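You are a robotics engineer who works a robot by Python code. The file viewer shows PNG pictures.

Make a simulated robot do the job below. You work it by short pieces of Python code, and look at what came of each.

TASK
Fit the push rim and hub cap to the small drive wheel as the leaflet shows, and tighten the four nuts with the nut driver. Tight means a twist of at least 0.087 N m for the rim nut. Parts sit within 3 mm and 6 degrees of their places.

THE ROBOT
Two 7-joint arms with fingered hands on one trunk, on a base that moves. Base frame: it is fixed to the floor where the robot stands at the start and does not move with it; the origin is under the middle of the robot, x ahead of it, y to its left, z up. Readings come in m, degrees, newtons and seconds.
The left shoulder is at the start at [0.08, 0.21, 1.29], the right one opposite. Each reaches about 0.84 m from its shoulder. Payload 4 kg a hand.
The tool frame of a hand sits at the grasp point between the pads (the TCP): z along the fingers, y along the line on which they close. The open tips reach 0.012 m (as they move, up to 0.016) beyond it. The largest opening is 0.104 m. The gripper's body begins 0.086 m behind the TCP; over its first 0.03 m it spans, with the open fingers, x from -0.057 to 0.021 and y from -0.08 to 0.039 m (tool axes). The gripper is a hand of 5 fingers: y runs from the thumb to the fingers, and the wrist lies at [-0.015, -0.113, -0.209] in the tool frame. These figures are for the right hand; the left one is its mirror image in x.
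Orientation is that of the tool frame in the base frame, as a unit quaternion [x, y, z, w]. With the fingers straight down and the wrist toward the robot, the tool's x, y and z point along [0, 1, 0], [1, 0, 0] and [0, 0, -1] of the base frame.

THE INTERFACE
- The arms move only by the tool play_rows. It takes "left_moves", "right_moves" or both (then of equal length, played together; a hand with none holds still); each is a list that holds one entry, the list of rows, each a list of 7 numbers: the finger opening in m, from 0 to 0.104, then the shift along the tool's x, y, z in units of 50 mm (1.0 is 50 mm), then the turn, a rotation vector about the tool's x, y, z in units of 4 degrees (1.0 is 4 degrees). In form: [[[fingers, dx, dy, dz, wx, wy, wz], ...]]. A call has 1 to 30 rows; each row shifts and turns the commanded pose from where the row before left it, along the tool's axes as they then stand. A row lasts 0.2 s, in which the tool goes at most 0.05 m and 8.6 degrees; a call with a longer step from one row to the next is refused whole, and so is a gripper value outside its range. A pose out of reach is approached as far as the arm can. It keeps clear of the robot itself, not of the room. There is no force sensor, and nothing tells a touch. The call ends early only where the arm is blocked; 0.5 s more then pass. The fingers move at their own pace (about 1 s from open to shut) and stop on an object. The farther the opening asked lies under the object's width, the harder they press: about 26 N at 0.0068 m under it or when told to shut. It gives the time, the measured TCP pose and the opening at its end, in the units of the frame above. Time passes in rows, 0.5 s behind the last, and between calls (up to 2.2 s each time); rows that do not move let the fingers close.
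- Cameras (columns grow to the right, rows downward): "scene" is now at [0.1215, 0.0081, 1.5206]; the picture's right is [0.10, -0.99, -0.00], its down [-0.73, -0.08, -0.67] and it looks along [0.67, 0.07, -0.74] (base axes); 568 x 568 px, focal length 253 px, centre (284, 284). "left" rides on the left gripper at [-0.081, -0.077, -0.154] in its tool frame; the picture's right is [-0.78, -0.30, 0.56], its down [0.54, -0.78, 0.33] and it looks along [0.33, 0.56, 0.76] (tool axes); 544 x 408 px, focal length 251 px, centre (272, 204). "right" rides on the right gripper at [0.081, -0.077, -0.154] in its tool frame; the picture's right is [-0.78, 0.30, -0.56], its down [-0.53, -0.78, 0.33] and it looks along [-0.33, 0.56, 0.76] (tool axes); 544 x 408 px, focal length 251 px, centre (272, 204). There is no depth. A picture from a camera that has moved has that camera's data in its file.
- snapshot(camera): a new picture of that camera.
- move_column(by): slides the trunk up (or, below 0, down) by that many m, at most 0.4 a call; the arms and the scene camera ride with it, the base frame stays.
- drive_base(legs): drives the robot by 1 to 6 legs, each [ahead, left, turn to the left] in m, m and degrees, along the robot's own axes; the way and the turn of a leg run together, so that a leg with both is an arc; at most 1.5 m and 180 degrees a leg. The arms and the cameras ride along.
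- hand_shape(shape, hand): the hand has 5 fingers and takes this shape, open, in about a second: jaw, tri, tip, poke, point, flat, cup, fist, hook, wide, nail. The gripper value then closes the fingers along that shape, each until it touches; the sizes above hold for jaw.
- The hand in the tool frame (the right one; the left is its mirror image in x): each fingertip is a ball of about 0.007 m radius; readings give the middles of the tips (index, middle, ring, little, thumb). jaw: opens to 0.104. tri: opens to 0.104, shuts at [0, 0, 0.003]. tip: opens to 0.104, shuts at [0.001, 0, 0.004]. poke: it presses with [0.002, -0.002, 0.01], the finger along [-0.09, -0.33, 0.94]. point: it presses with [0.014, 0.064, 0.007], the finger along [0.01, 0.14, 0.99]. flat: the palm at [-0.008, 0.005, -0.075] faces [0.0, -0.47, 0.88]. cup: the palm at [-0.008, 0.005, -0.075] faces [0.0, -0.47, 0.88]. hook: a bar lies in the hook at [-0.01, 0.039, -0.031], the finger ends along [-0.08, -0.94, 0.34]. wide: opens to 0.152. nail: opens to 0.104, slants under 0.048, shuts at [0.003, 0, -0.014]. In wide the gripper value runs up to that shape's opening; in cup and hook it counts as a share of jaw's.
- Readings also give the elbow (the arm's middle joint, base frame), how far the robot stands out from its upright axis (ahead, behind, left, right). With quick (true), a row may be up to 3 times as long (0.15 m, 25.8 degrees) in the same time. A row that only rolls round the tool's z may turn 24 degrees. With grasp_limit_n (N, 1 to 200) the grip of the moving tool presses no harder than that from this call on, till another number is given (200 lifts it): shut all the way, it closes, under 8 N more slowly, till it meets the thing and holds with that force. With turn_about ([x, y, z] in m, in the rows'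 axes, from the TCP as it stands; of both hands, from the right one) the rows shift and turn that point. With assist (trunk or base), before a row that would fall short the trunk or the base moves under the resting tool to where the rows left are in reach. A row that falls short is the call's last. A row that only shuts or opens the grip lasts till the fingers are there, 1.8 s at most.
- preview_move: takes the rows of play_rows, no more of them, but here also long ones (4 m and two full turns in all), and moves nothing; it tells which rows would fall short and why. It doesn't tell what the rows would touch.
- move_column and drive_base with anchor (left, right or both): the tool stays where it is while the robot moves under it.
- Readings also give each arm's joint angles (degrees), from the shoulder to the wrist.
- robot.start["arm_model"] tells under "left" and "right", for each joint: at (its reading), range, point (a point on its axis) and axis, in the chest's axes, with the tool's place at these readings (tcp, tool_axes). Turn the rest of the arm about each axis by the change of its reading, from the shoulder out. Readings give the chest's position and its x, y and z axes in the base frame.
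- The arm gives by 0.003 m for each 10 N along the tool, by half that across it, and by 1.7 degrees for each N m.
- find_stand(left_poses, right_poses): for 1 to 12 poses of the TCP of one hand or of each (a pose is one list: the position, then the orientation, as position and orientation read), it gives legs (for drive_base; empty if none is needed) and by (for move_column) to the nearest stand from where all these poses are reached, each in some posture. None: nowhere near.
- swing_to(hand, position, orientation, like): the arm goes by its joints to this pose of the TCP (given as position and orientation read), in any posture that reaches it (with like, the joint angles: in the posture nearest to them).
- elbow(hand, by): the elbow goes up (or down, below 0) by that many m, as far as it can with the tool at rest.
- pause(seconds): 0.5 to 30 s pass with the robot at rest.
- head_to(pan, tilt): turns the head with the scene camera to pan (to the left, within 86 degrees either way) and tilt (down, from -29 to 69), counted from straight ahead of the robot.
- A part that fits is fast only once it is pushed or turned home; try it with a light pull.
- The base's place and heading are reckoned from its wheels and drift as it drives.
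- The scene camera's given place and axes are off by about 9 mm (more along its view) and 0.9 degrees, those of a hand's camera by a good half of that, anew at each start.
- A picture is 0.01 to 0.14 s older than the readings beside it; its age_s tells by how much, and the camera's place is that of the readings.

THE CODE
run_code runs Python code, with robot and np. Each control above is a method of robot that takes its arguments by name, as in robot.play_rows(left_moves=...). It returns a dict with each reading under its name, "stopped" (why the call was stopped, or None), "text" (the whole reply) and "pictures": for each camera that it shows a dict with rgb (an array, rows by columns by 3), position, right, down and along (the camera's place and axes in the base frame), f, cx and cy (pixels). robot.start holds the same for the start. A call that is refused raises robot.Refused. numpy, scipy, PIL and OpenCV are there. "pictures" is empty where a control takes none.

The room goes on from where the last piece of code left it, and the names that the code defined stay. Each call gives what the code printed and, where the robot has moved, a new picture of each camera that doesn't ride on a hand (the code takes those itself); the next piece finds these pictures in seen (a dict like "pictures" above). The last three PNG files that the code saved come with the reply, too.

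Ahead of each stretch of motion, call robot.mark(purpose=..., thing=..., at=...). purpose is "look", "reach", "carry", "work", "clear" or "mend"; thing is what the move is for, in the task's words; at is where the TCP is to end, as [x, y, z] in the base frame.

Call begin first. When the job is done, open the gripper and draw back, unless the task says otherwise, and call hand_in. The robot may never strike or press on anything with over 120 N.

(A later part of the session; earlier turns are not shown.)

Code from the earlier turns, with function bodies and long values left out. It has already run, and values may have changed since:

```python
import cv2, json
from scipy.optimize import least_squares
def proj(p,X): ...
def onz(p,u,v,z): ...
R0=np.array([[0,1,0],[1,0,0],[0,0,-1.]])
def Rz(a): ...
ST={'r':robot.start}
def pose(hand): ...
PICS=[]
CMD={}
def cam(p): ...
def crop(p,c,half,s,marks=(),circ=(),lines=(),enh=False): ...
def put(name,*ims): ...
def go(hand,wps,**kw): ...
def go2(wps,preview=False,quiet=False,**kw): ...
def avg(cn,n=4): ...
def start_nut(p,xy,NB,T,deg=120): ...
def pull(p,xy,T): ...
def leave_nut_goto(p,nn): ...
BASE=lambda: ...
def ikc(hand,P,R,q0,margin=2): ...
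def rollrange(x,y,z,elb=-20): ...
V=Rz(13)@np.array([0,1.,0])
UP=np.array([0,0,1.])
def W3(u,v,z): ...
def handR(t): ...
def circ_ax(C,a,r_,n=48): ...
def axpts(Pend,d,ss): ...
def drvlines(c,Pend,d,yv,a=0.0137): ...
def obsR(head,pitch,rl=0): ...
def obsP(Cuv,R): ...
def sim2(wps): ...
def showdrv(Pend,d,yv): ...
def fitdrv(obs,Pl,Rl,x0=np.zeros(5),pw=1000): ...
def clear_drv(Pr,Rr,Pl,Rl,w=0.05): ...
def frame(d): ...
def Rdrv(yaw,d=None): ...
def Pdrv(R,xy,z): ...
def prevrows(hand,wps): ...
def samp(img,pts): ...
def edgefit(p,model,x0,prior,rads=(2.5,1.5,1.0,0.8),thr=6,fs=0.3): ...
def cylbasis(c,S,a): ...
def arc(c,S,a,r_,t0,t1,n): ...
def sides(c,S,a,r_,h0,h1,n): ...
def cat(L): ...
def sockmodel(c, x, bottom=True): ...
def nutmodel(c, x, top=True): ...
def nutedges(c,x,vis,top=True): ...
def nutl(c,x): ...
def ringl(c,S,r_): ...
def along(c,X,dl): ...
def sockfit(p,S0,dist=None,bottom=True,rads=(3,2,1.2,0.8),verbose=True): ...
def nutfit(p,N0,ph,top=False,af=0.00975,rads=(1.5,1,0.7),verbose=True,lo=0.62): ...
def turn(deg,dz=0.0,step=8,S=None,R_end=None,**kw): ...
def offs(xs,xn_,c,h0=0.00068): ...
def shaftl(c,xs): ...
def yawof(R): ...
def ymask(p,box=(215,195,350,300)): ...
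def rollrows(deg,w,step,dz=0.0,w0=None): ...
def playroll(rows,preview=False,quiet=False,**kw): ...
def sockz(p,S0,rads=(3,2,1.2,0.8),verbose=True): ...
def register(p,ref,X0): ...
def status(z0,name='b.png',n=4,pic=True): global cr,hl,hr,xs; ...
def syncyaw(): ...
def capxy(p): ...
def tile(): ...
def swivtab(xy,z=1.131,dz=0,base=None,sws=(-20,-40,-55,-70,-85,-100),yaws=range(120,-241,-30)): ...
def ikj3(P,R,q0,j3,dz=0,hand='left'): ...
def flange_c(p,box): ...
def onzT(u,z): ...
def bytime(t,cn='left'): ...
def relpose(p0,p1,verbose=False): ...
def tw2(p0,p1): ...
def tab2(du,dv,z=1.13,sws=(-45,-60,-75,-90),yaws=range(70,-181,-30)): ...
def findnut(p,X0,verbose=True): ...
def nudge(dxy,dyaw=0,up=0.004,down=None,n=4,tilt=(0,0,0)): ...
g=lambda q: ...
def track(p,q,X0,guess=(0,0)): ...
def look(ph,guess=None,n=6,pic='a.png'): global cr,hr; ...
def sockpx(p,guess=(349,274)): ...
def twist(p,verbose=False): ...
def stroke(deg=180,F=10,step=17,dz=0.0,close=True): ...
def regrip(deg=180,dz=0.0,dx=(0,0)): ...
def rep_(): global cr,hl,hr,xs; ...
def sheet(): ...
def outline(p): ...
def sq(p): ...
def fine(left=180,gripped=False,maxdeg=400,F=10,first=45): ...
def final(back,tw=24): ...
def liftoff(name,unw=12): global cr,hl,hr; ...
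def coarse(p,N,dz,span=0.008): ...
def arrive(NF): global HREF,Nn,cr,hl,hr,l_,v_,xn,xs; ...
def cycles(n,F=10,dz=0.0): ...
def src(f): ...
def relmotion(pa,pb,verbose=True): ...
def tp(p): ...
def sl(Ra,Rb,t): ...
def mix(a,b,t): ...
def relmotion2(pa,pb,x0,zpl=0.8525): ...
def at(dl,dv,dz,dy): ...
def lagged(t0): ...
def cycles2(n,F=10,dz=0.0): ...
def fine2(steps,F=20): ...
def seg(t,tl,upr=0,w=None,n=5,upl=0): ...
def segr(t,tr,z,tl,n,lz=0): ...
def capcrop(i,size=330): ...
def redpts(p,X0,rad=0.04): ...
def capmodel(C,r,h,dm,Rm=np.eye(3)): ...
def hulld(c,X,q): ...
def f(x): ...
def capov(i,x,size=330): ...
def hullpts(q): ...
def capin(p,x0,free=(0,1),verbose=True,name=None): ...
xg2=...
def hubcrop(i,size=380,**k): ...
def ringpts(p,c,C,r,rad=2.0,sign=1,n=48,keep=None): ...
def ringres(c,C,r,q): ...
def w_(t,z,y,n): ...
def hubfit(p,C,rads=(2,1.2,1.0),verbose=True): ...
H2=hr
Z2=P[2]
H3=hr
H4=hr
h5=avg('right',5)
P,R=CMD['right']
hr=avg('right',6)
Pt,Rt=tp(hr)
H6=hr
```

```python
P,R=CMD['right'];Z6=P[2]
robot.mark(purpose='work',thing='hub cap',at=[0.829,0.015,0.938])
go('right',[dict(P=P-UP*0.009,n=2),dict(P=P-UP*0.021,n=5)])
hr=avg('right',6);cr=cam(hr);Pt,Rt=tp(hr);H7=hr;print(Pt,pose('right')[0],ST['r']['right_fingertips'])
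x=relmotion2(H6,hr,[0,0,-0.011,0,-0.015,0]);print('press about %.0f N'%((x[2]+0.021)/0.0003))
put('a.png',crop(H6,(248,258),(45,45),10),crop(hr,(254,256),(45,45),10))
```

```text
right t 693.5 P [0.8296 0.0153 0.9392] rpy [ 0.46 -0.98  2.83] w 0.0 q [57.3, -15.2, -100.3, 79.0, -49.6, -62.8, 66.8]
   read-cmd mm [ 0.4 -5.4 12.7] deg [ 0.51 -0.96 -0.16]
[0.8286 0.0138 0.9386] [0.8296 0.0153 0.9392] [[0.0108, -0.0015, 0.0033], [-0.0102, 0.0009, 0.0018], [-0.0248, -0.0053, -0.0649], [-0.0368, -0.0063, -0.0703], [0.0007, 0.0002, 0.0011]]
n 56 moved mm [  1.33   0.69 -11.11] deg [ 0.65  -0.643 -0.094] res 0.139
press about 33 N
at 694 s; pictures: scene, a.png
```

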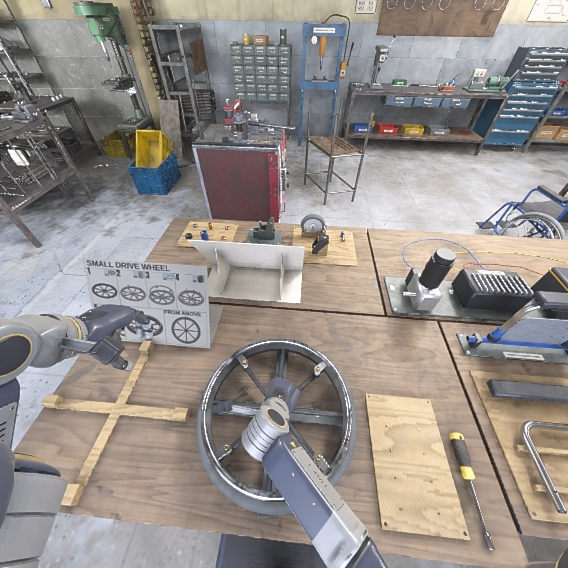

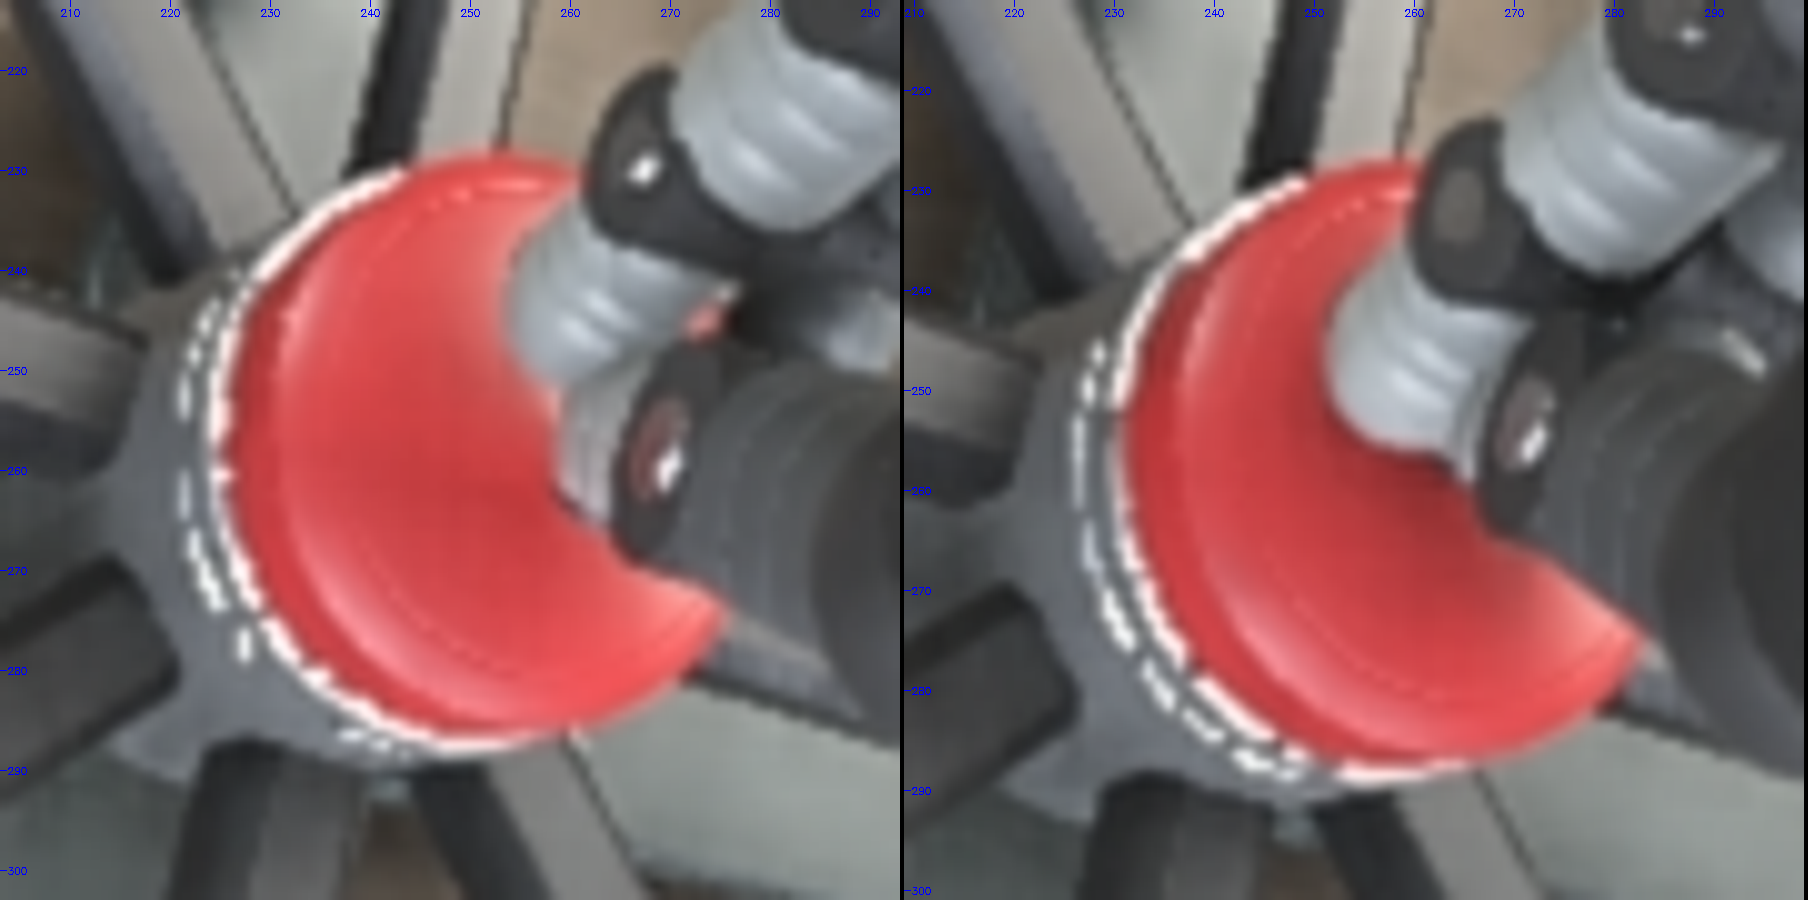

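```python
def profile(p,C,zs=None):
    "unwrap the near side of hub and cap on the plane of the hub's top: rows radius, columns angle"
    c=cam(p);v,l,_=cylbasis(c,C,UP);a0=np.arctan2(v[1],v[0]);th=a0+np.radians(np.arange(-70,70.1,1));rs=np.arange(0.012,0.034,0.0001)
    X=C+np.stack([np.outer(rs,np.cos(th)),np.outer(rs,np.sin(th)),np.zeros((len(rs),len(th)))],-1)
    u_=proj(c,X.reshape(-1,3));return rs,samp(p['rgb'].astype(np.float32),u_).reshape(len(rs),len(th),3)
def hubfit2(p,C):
    c=cam(p);C=C.copy();v,l,_=cylbasis(c,C,UP)
    keep=lambda a:np.array([(onz(c,*b,C[2])-C)@v>0.004 for b in a])
    for rad in(1.5,1.2,1.0):
        q=ringpts(p,c,C,0.026,rad,n=120,keep=keep);s=least_squares(lambda x:ringres(c,np.r_[x,C[2]],0.026,q),C[:2],loss='cauchy',f_scale=0.3,x_scale=1e-3);C[:2]=s.x
    return C
import scipy.signal as sg
def seat(p,nm):
    C=hubfit2(p,np.array([0.829,0.0135,0.917]));rs,I=profile(p,C);m=I[:,35:106].mean(1);c=cam(p);te=(c['position'][2]-0.917)/np.linalg.norm((c['position']-C)[:2])
    red=m[:,0]-m[:,1];half=0.5*np.interp(0.0225,rs,red);e=rs[np.argmax((red<half)&(rs>0.0225))]
    g=m[:,1];pk=lambda a,b:(lambda k:rs[k][g[k].argmax()])((rs>a)&(rs<b))
    print(nm,'hub',np.round(C[:2],4),'red edge %.2f, top glint %.2f, hub glint %.2f, lower glint %.2f mm; tan %.2f'%(e*1e3,pk(0.016,0.0215)*1e3,pk(0.0235,0.027)*1e3,pk(0.0275,0.031)*1e3,te))
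    return cv2.resize(np.clip(I,0,255).astype(np.uint8),None,fx=2,fy=3)
put('a.png',*[seat(p,n) for p,n in[(H3,'11 N in grip'),(H4,'24 N in grip'),(h5,'let go'),(H6,'above'),(H7,'33 N')]])
```

```text
11 N in grip hub [0.8285 0.0146] red edge 24.10, top glint 18.00, hub glint 25.30, lower glint 28.20 mm; tan 1.43
24 N in grip hub [0.8293 0.0132] red edge 24.10, top glint 18.10, hub glint 25.20, lower glint 28.40 mm; tan 1.42
let go hub [0.8288 0.0132] red edge 24.20, top glint 18.30, hub glint 25.30, lower glint 28.30 mm; tan 1.44
above hub [0.8288 0.0116] red edge 24.20, top glint 18.70, hub glint 25.20, lower glint 28.00 mm; tan 1.64
33 N hub [0.8282 0.0126] red edge 24.30, top glint 18.60, hub glint 25.20, lower glint 28.20 mm; tan 1.55
at 694 s; pictures: a.png
```

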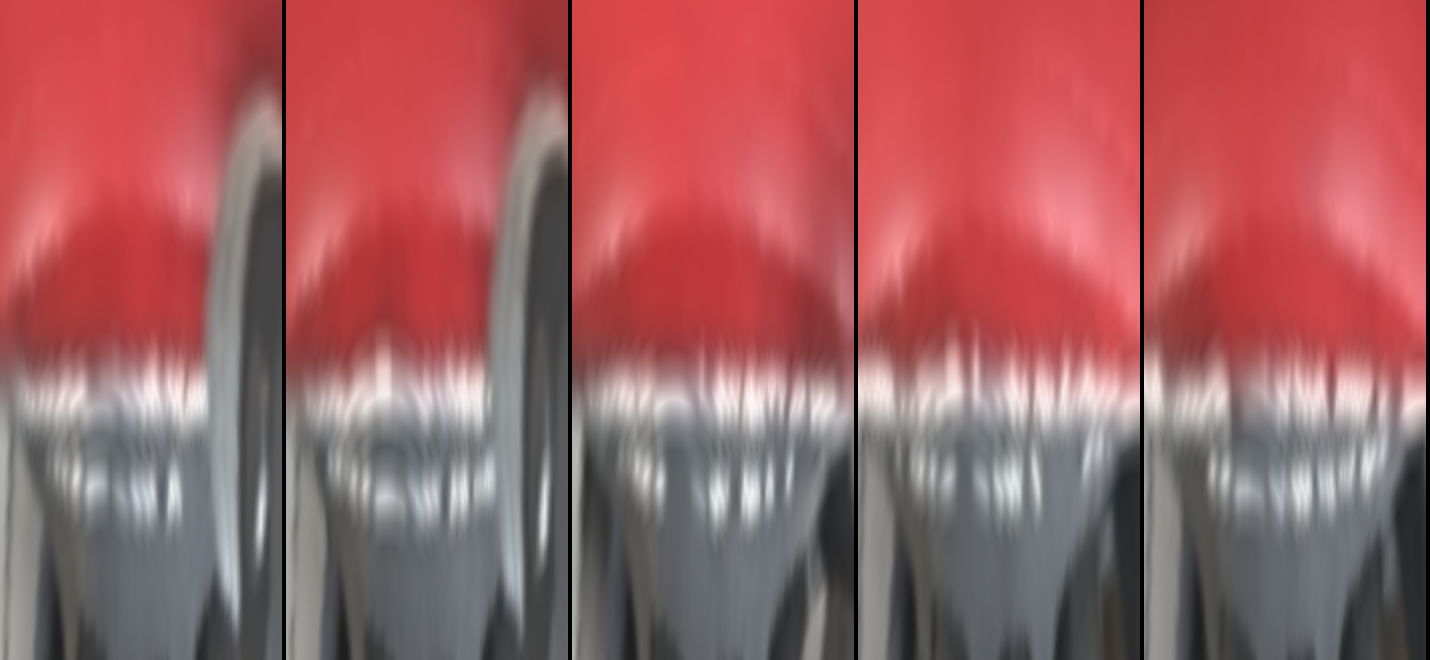

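```python
P,R=CMD['right']
go('right',[dict(P=P-UP*0.005,n=3)])
hr=avg('right',8);H8=hr;print(ST['r']['right_fingertips'])
x=relmotion2(H7,hr,[0,0,-0.001,0,-0.005,0])
seat(H7,'33 N');seat(H8,'48 N')
put('a.png',crop(H7,(254,256),(45,45),10),crop(hr,(254,256),(45,45),10))
```

```text
right t 694.5 P [0.8318 0.017  0.9371] rpy [ 0.86 -1.24  3.07] w 0.0 q [58.3, -14.5, -101.9, 78.7, -49.2, -62.7, 67.5]
   read-cmd mm [ 2.6 -3.7 15.6] deg [ 0.92 -1.19  0.08]
[[0.008, -0.0019, 0.0032], [-0.0102, 0.0009, 0.0018], [-0.0248, -0.0053, -0.0649], [-0.0368, -0.0063, -0.0703], [0.0007, 0.0002, 0.0011]]
n 53 moved mm [ 1.13  0.49 -0.4 ] deg [ 0.333 -0.298  0.015] res 0.097
33 N hub [0.8282 0.0126] red edge 24.30, top glint 18.60, hub glint 25.20, lower glint 28.20 mm; tan 1.55
48 N hub [0.8285 0.0144] red edge 24.30, top glint 18.70, hub glint 25.30, lower glint 28.10 mm; tan 1.55
at 694 s; pictures: scene, a.png
```

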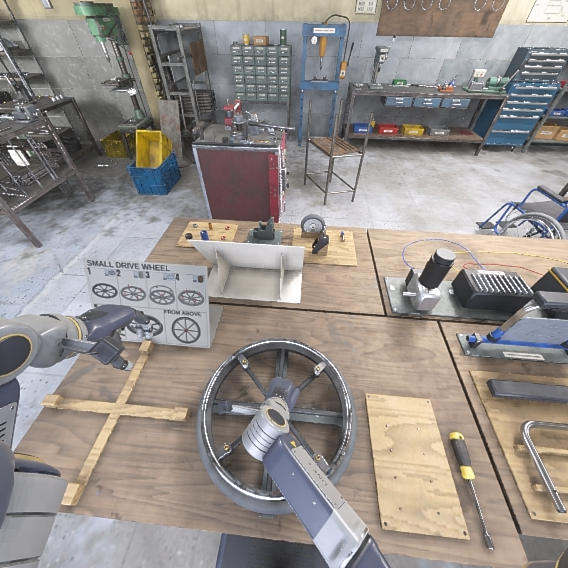

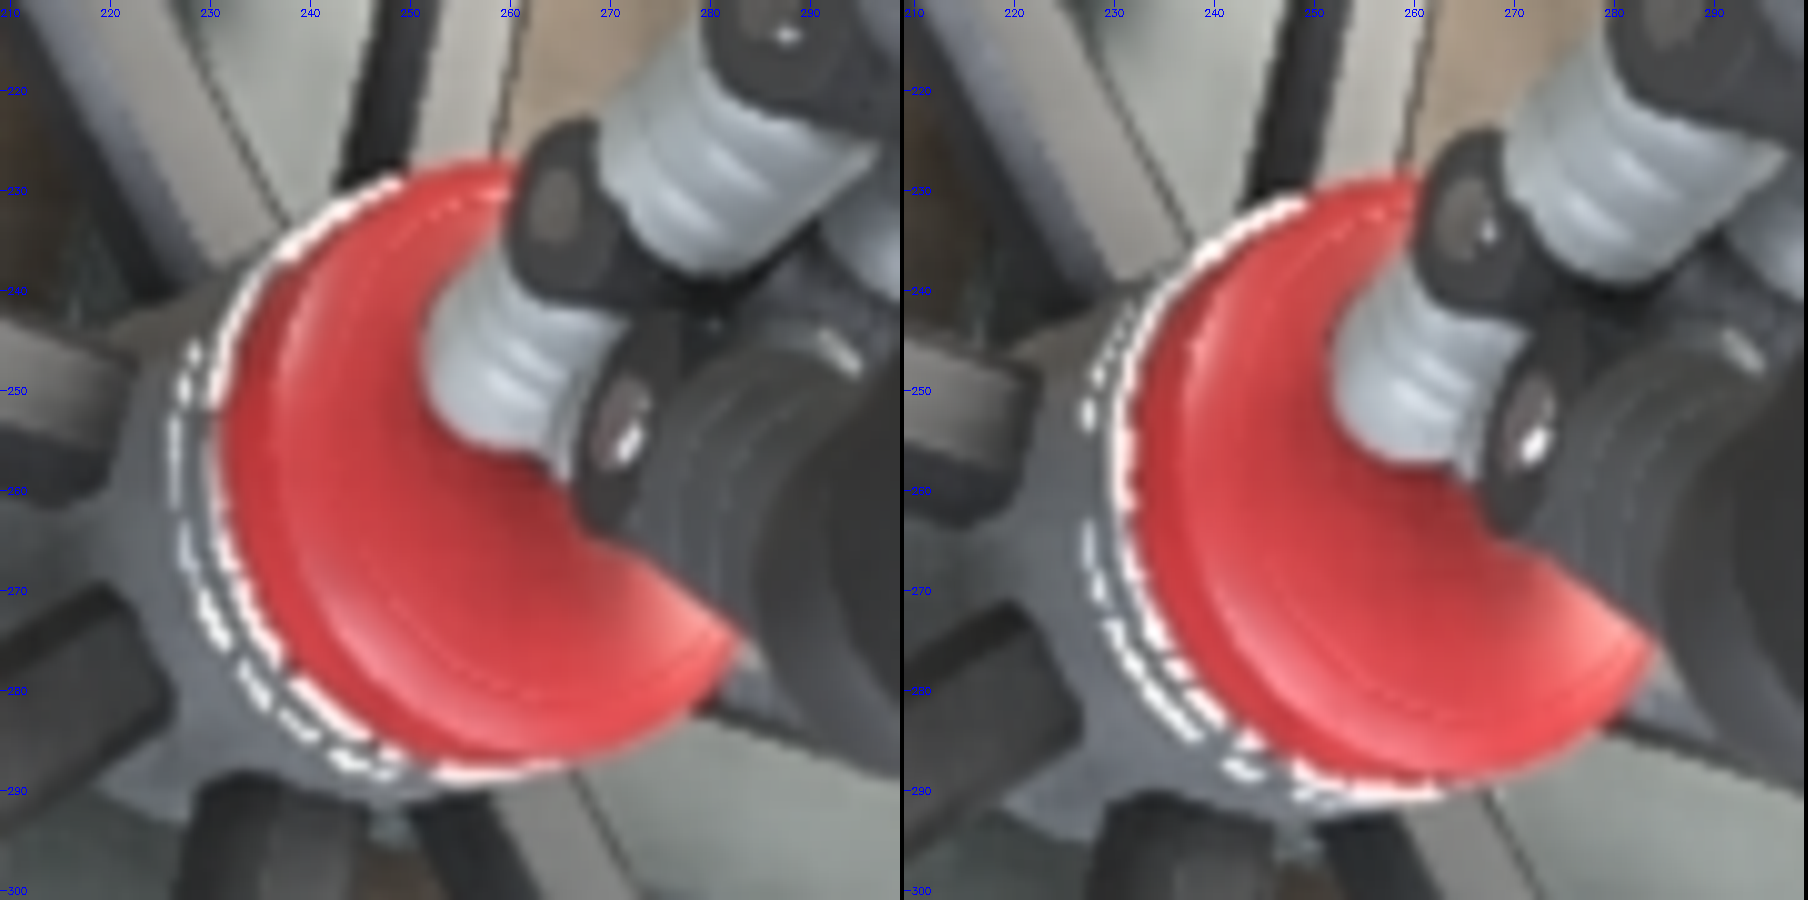

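```python
P,R=CMD['right'];Pz=lambda z:np.r_[P[:2],z]
go('right',[dict(P=Pz(Z6-0.003),n=3),dict(w=0.064,n=1),dict(P=Pz(Z6-0.0228),n=3),dict(w=0.0,n=1)],grasp_limit_n=5)
H9=avg('right',8);print(ST['r']['right_fingertips']);seat(H9,'gripped')
P,R=CMD['right'];go('right',[dict(P=P+UP*0.003,n=3)])
hr=avg('right',8);H10=hr;print(ST['r']['right_fingertips']);x=relmotion2(H9,hr,[0,0,0.002,0,0,0]);seat(H10,'pulled')
put('a.png',crop(H9,(258,255),(45,45),10),crop(hr,(258,255),(45,45),10))
```

```text
right t 698.3 P [0.828  0.0142 0.9282] rpy [-0.17 -0.32  3.  ] w 0.0446 q [57.8, -14.8, -101.0, 77.3, -49.4, -62.4, 67.7]
   read-cmd mm [-1.2 -6.5  3.5] deg [-0.15 -0.33 -0.  ]
[[0.0093, 0.0308, 0.0042], [-0.0086, 0.0303, 0.004], [-0.0252, -0.0065, -0.0566], [-0.0353, -0.0076, -0.0636], [-0.0003, -0.0296, 0.0031]]
gripped hub [0.8291 0.0137] red edge 24.20, top glint 18.10, hub glint 25.30, lower glint 28.20 mm; tan 1.46
right t 699.2 P [0.828  0.0151 0.9295] rpy [-0.08 -0.08  3.08] w 0.0442 q [57.6, -14.7, -100.8, 77.7, -49.1, -62.6, 67.4]
   read-cmd mm [-1.2 -5.6  1.8] deg [-0.08 -0.08  0.08]
[[0.0093, 0.0303, 0.004], [-0.0086, 0.0303, 0.004], [-0.0251, -0.0056, -0.0621], [-0.0355, -0.0067, -0.0693], [-0.0003, -0.0296, 0.0031]]
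n 53 moved mm [ 0.14 -0.21  0.88] deg [0.015 0.122 0.027] res 0.068
pulled hub [0.8281 0.0146] red edge 24.10, top glint 18.10, hub glint 25.30, lower glint 28.10 mm; tan 1.47
at 699 s; pictures: scene, a.png
```

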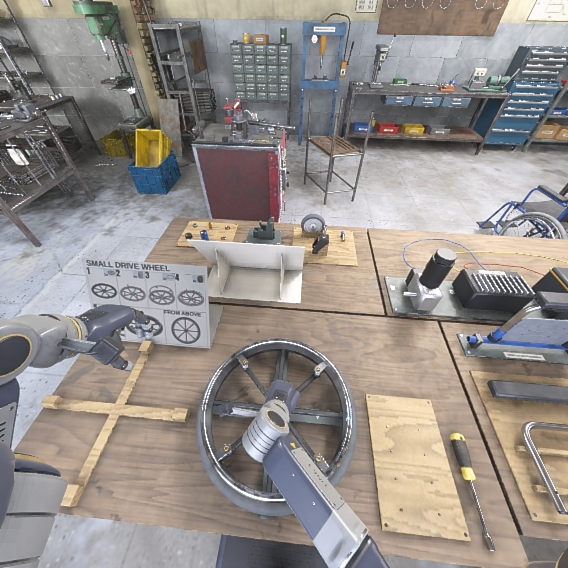

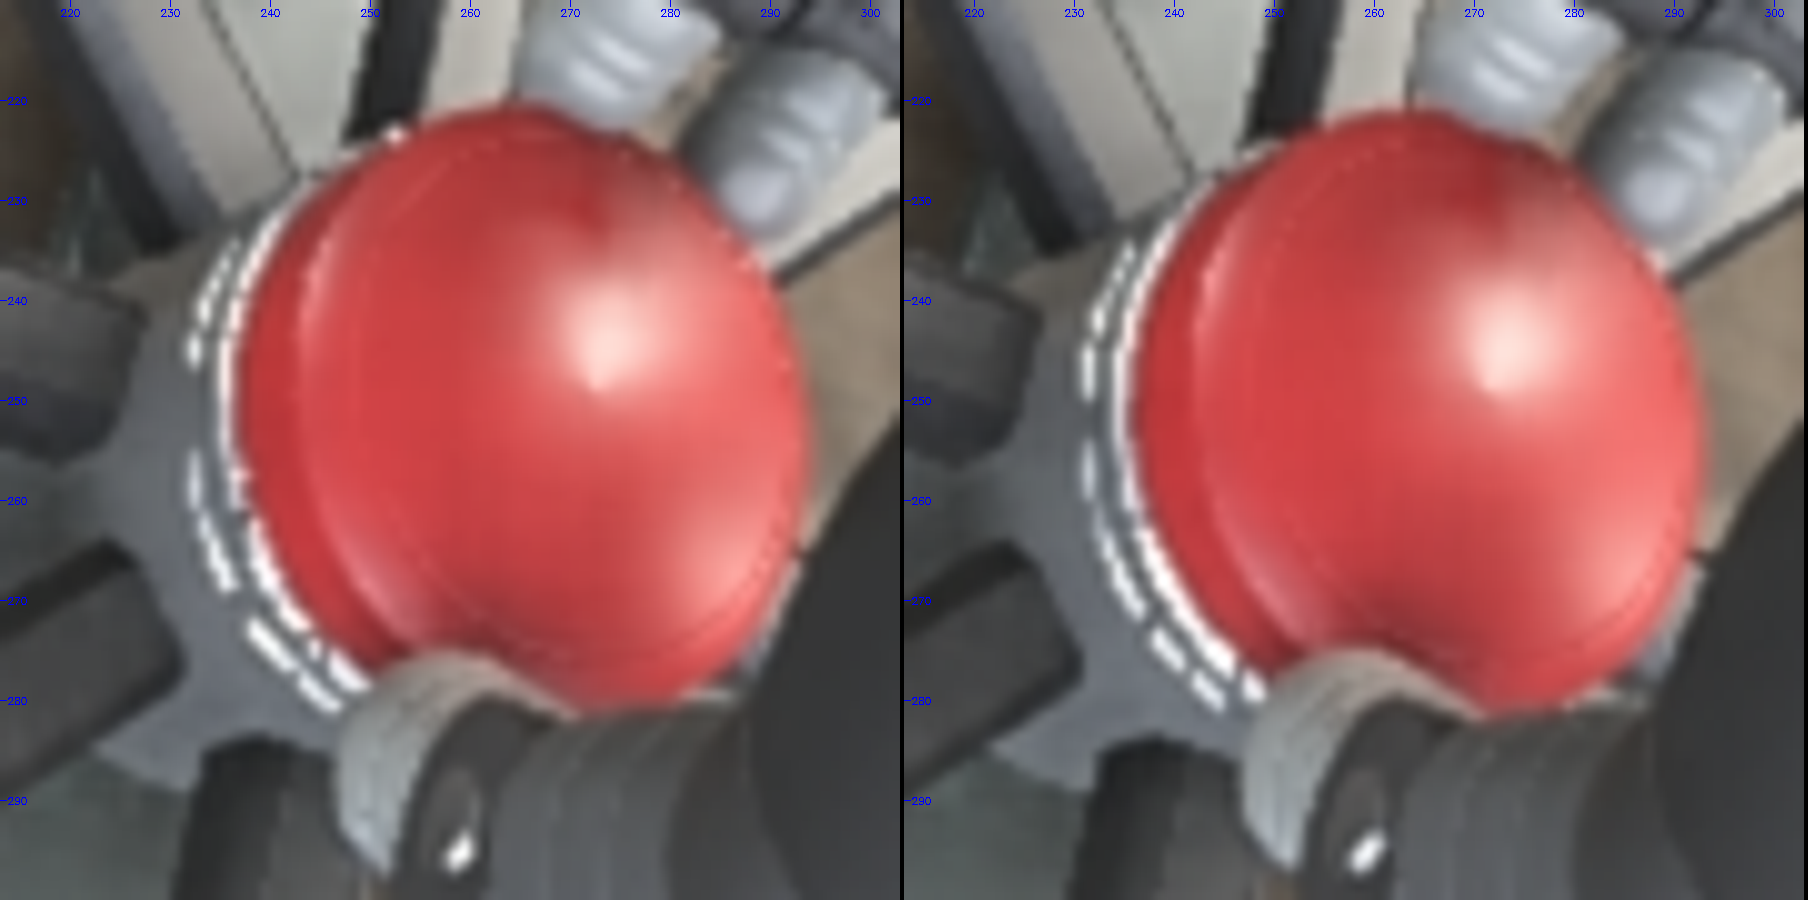

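```python
for nm,h_,z_ in[('H6',H6,Z6),('H2',H2,Z2)]:
    dc=CMD['right'][0][2]-z_;x=relmotion2(h_,H10,[0,0,dc,0,0.002,0]);print(nm,'asked %.1f got %.1f mm -> pull %.1f N; by tilt %.1f N'%(dc*1e3,x[2]*1e3,(dc-x[2])/0.0003,np.degrees(x[4])/0.031))
```

```text
n 56 moved mm [ -0.54  -0.85 -21.11] deg [ 0.179  0.061 -0.011] res 0.188
H6 asked -19.8 got -21.1 mm -> pull 4.4 N; by tilt 2.0 N
n 59 moved mm [-0.17 -1.56 -3.18] deg [-0.062  0.138  0.019] res 0.122
H2 asked -2.2 got -3.2 mm -> pull 3.3 N; by tilt 4.5 N
at 699 s; pictures: none, as the robot has not moved
```

```python
P,R=CMD['right'];PrR=W3(0.78,-0.50,1.17)
robot.mark(purpose='clear',thing='hub cap',at=[float(a) for a in PrR])
wps1=[dict(w=0.066,n=1),dict(P=P+UP*0.03,w=0.07,n=2),dict(P=P+UP*0.12-V*0.04,w=0.085,n=4)]
r=go('right',wps1+[dict(P=PrR,R=Rz(13)@R0,w=0.1,n=8)],preview=True)
go('right',wps1)
hF=avg('right',6);put('a.png',crop(hF,(272,204),(272,204),2))
Pl_,Rl_=CMD['left']
go2([dict(right=dict(P=mix(CMD['right'][0],PrR,0.85),R=Rz(11)@R0,w=0.1),left=dict(w=0.1),n=7),dict(right=dict(P=PrR,R=Rz(13)@R0),n=3)],grasp_limit_n=200)
pS=avg('scene',6);put('b.png',crop(pS,(278,425),(100,100),5));put('c.png',crop(pS,(440,470),(100,95),3),crop(PICS[0],(420,270),(60,57),5))
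```

```text
15 every row is in reach
right fingertips at the last pose, as now bent (base frame): [[0.898, -0.301, 1.169], [0.902, -0.319, 1.169], [0.87, -0.343, 1.236], [0.872, -0.354, 1.242], [0.843, -0.324, 1.17]]
right t 701.8 P [ 0.8377 -0.0238  1.05  ] rpy [-0.   -0.16  3.08] w 0.0865 q [49.8, -10.4, -97.2, 103.9, -40.6, -82.3, 52.9]
   read-cmd mm [-0.5 -5.5  2.3] deg [ 0.   -0.16  0.08]
left t 705.2 P [0.7507 0.2703 1.2338] rpy [-0.02 -0.16 12.91] w 0.0969 q [101.6, 39.3, -69.8, 136.6, 50.9, -98.7, 8.1]
right t 705.2 P [ 0.8707 -0.3165  1.174 ] rpy [-0.25 -0.05 13.4 ] w 0.0948 q [40.9, -6.1, -5.0, 139.7, 20.6, -101.3, -26.3]
at 705 s; pictures: scene, a.png, b.png, c.png
```

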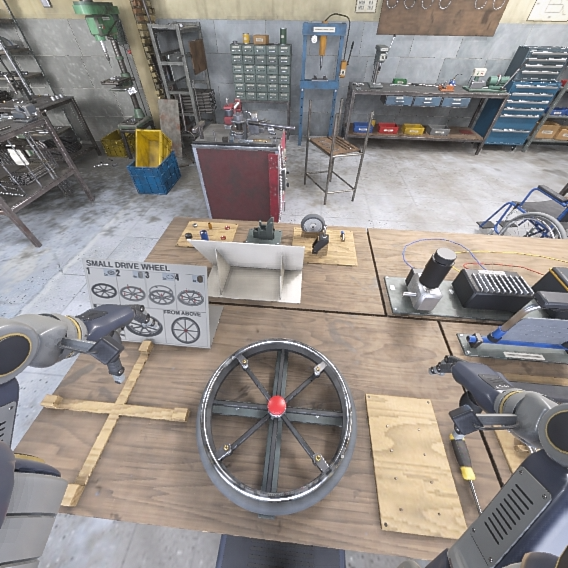

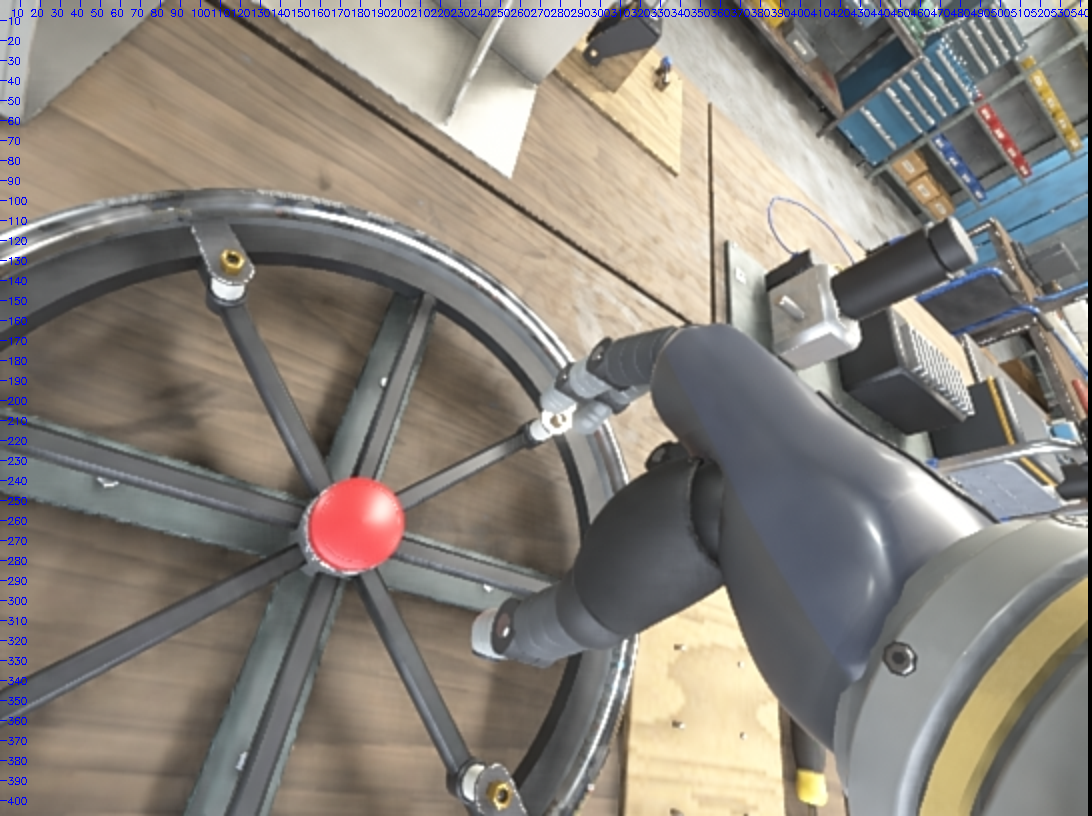

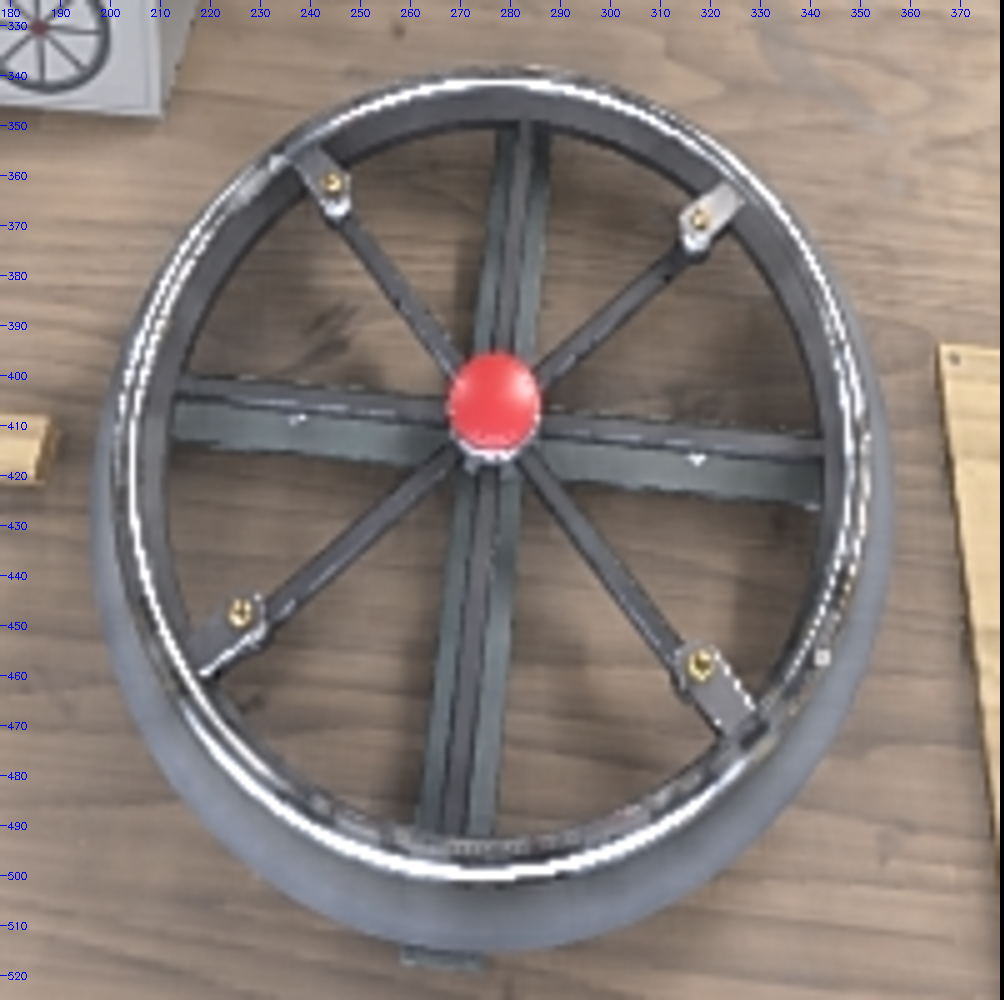

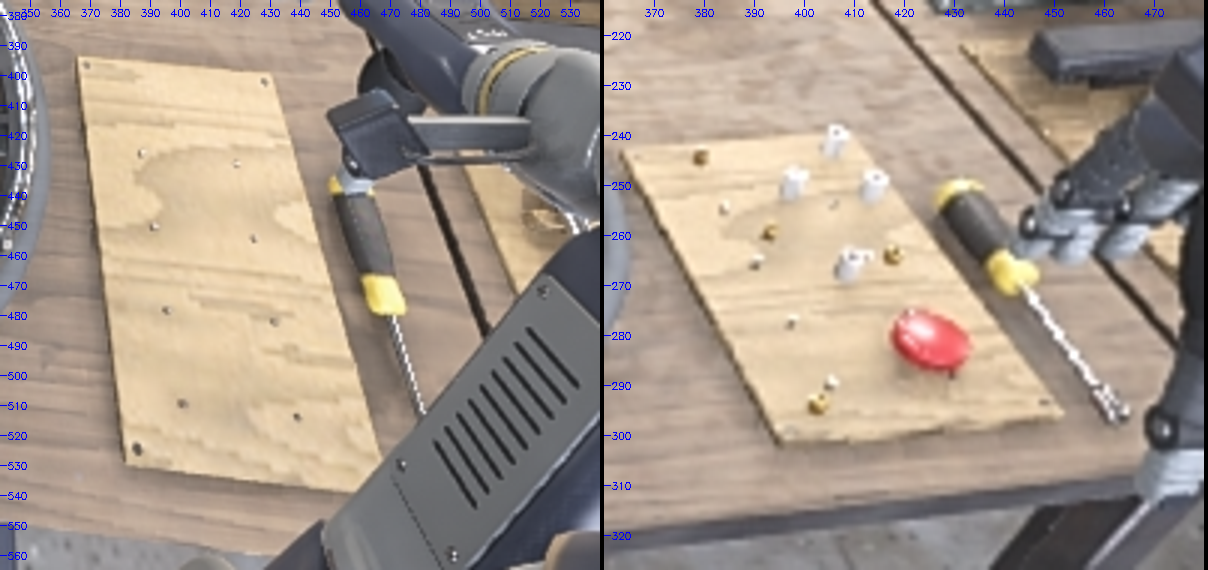

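Request:
hand_in()

```text
Handed in.
```

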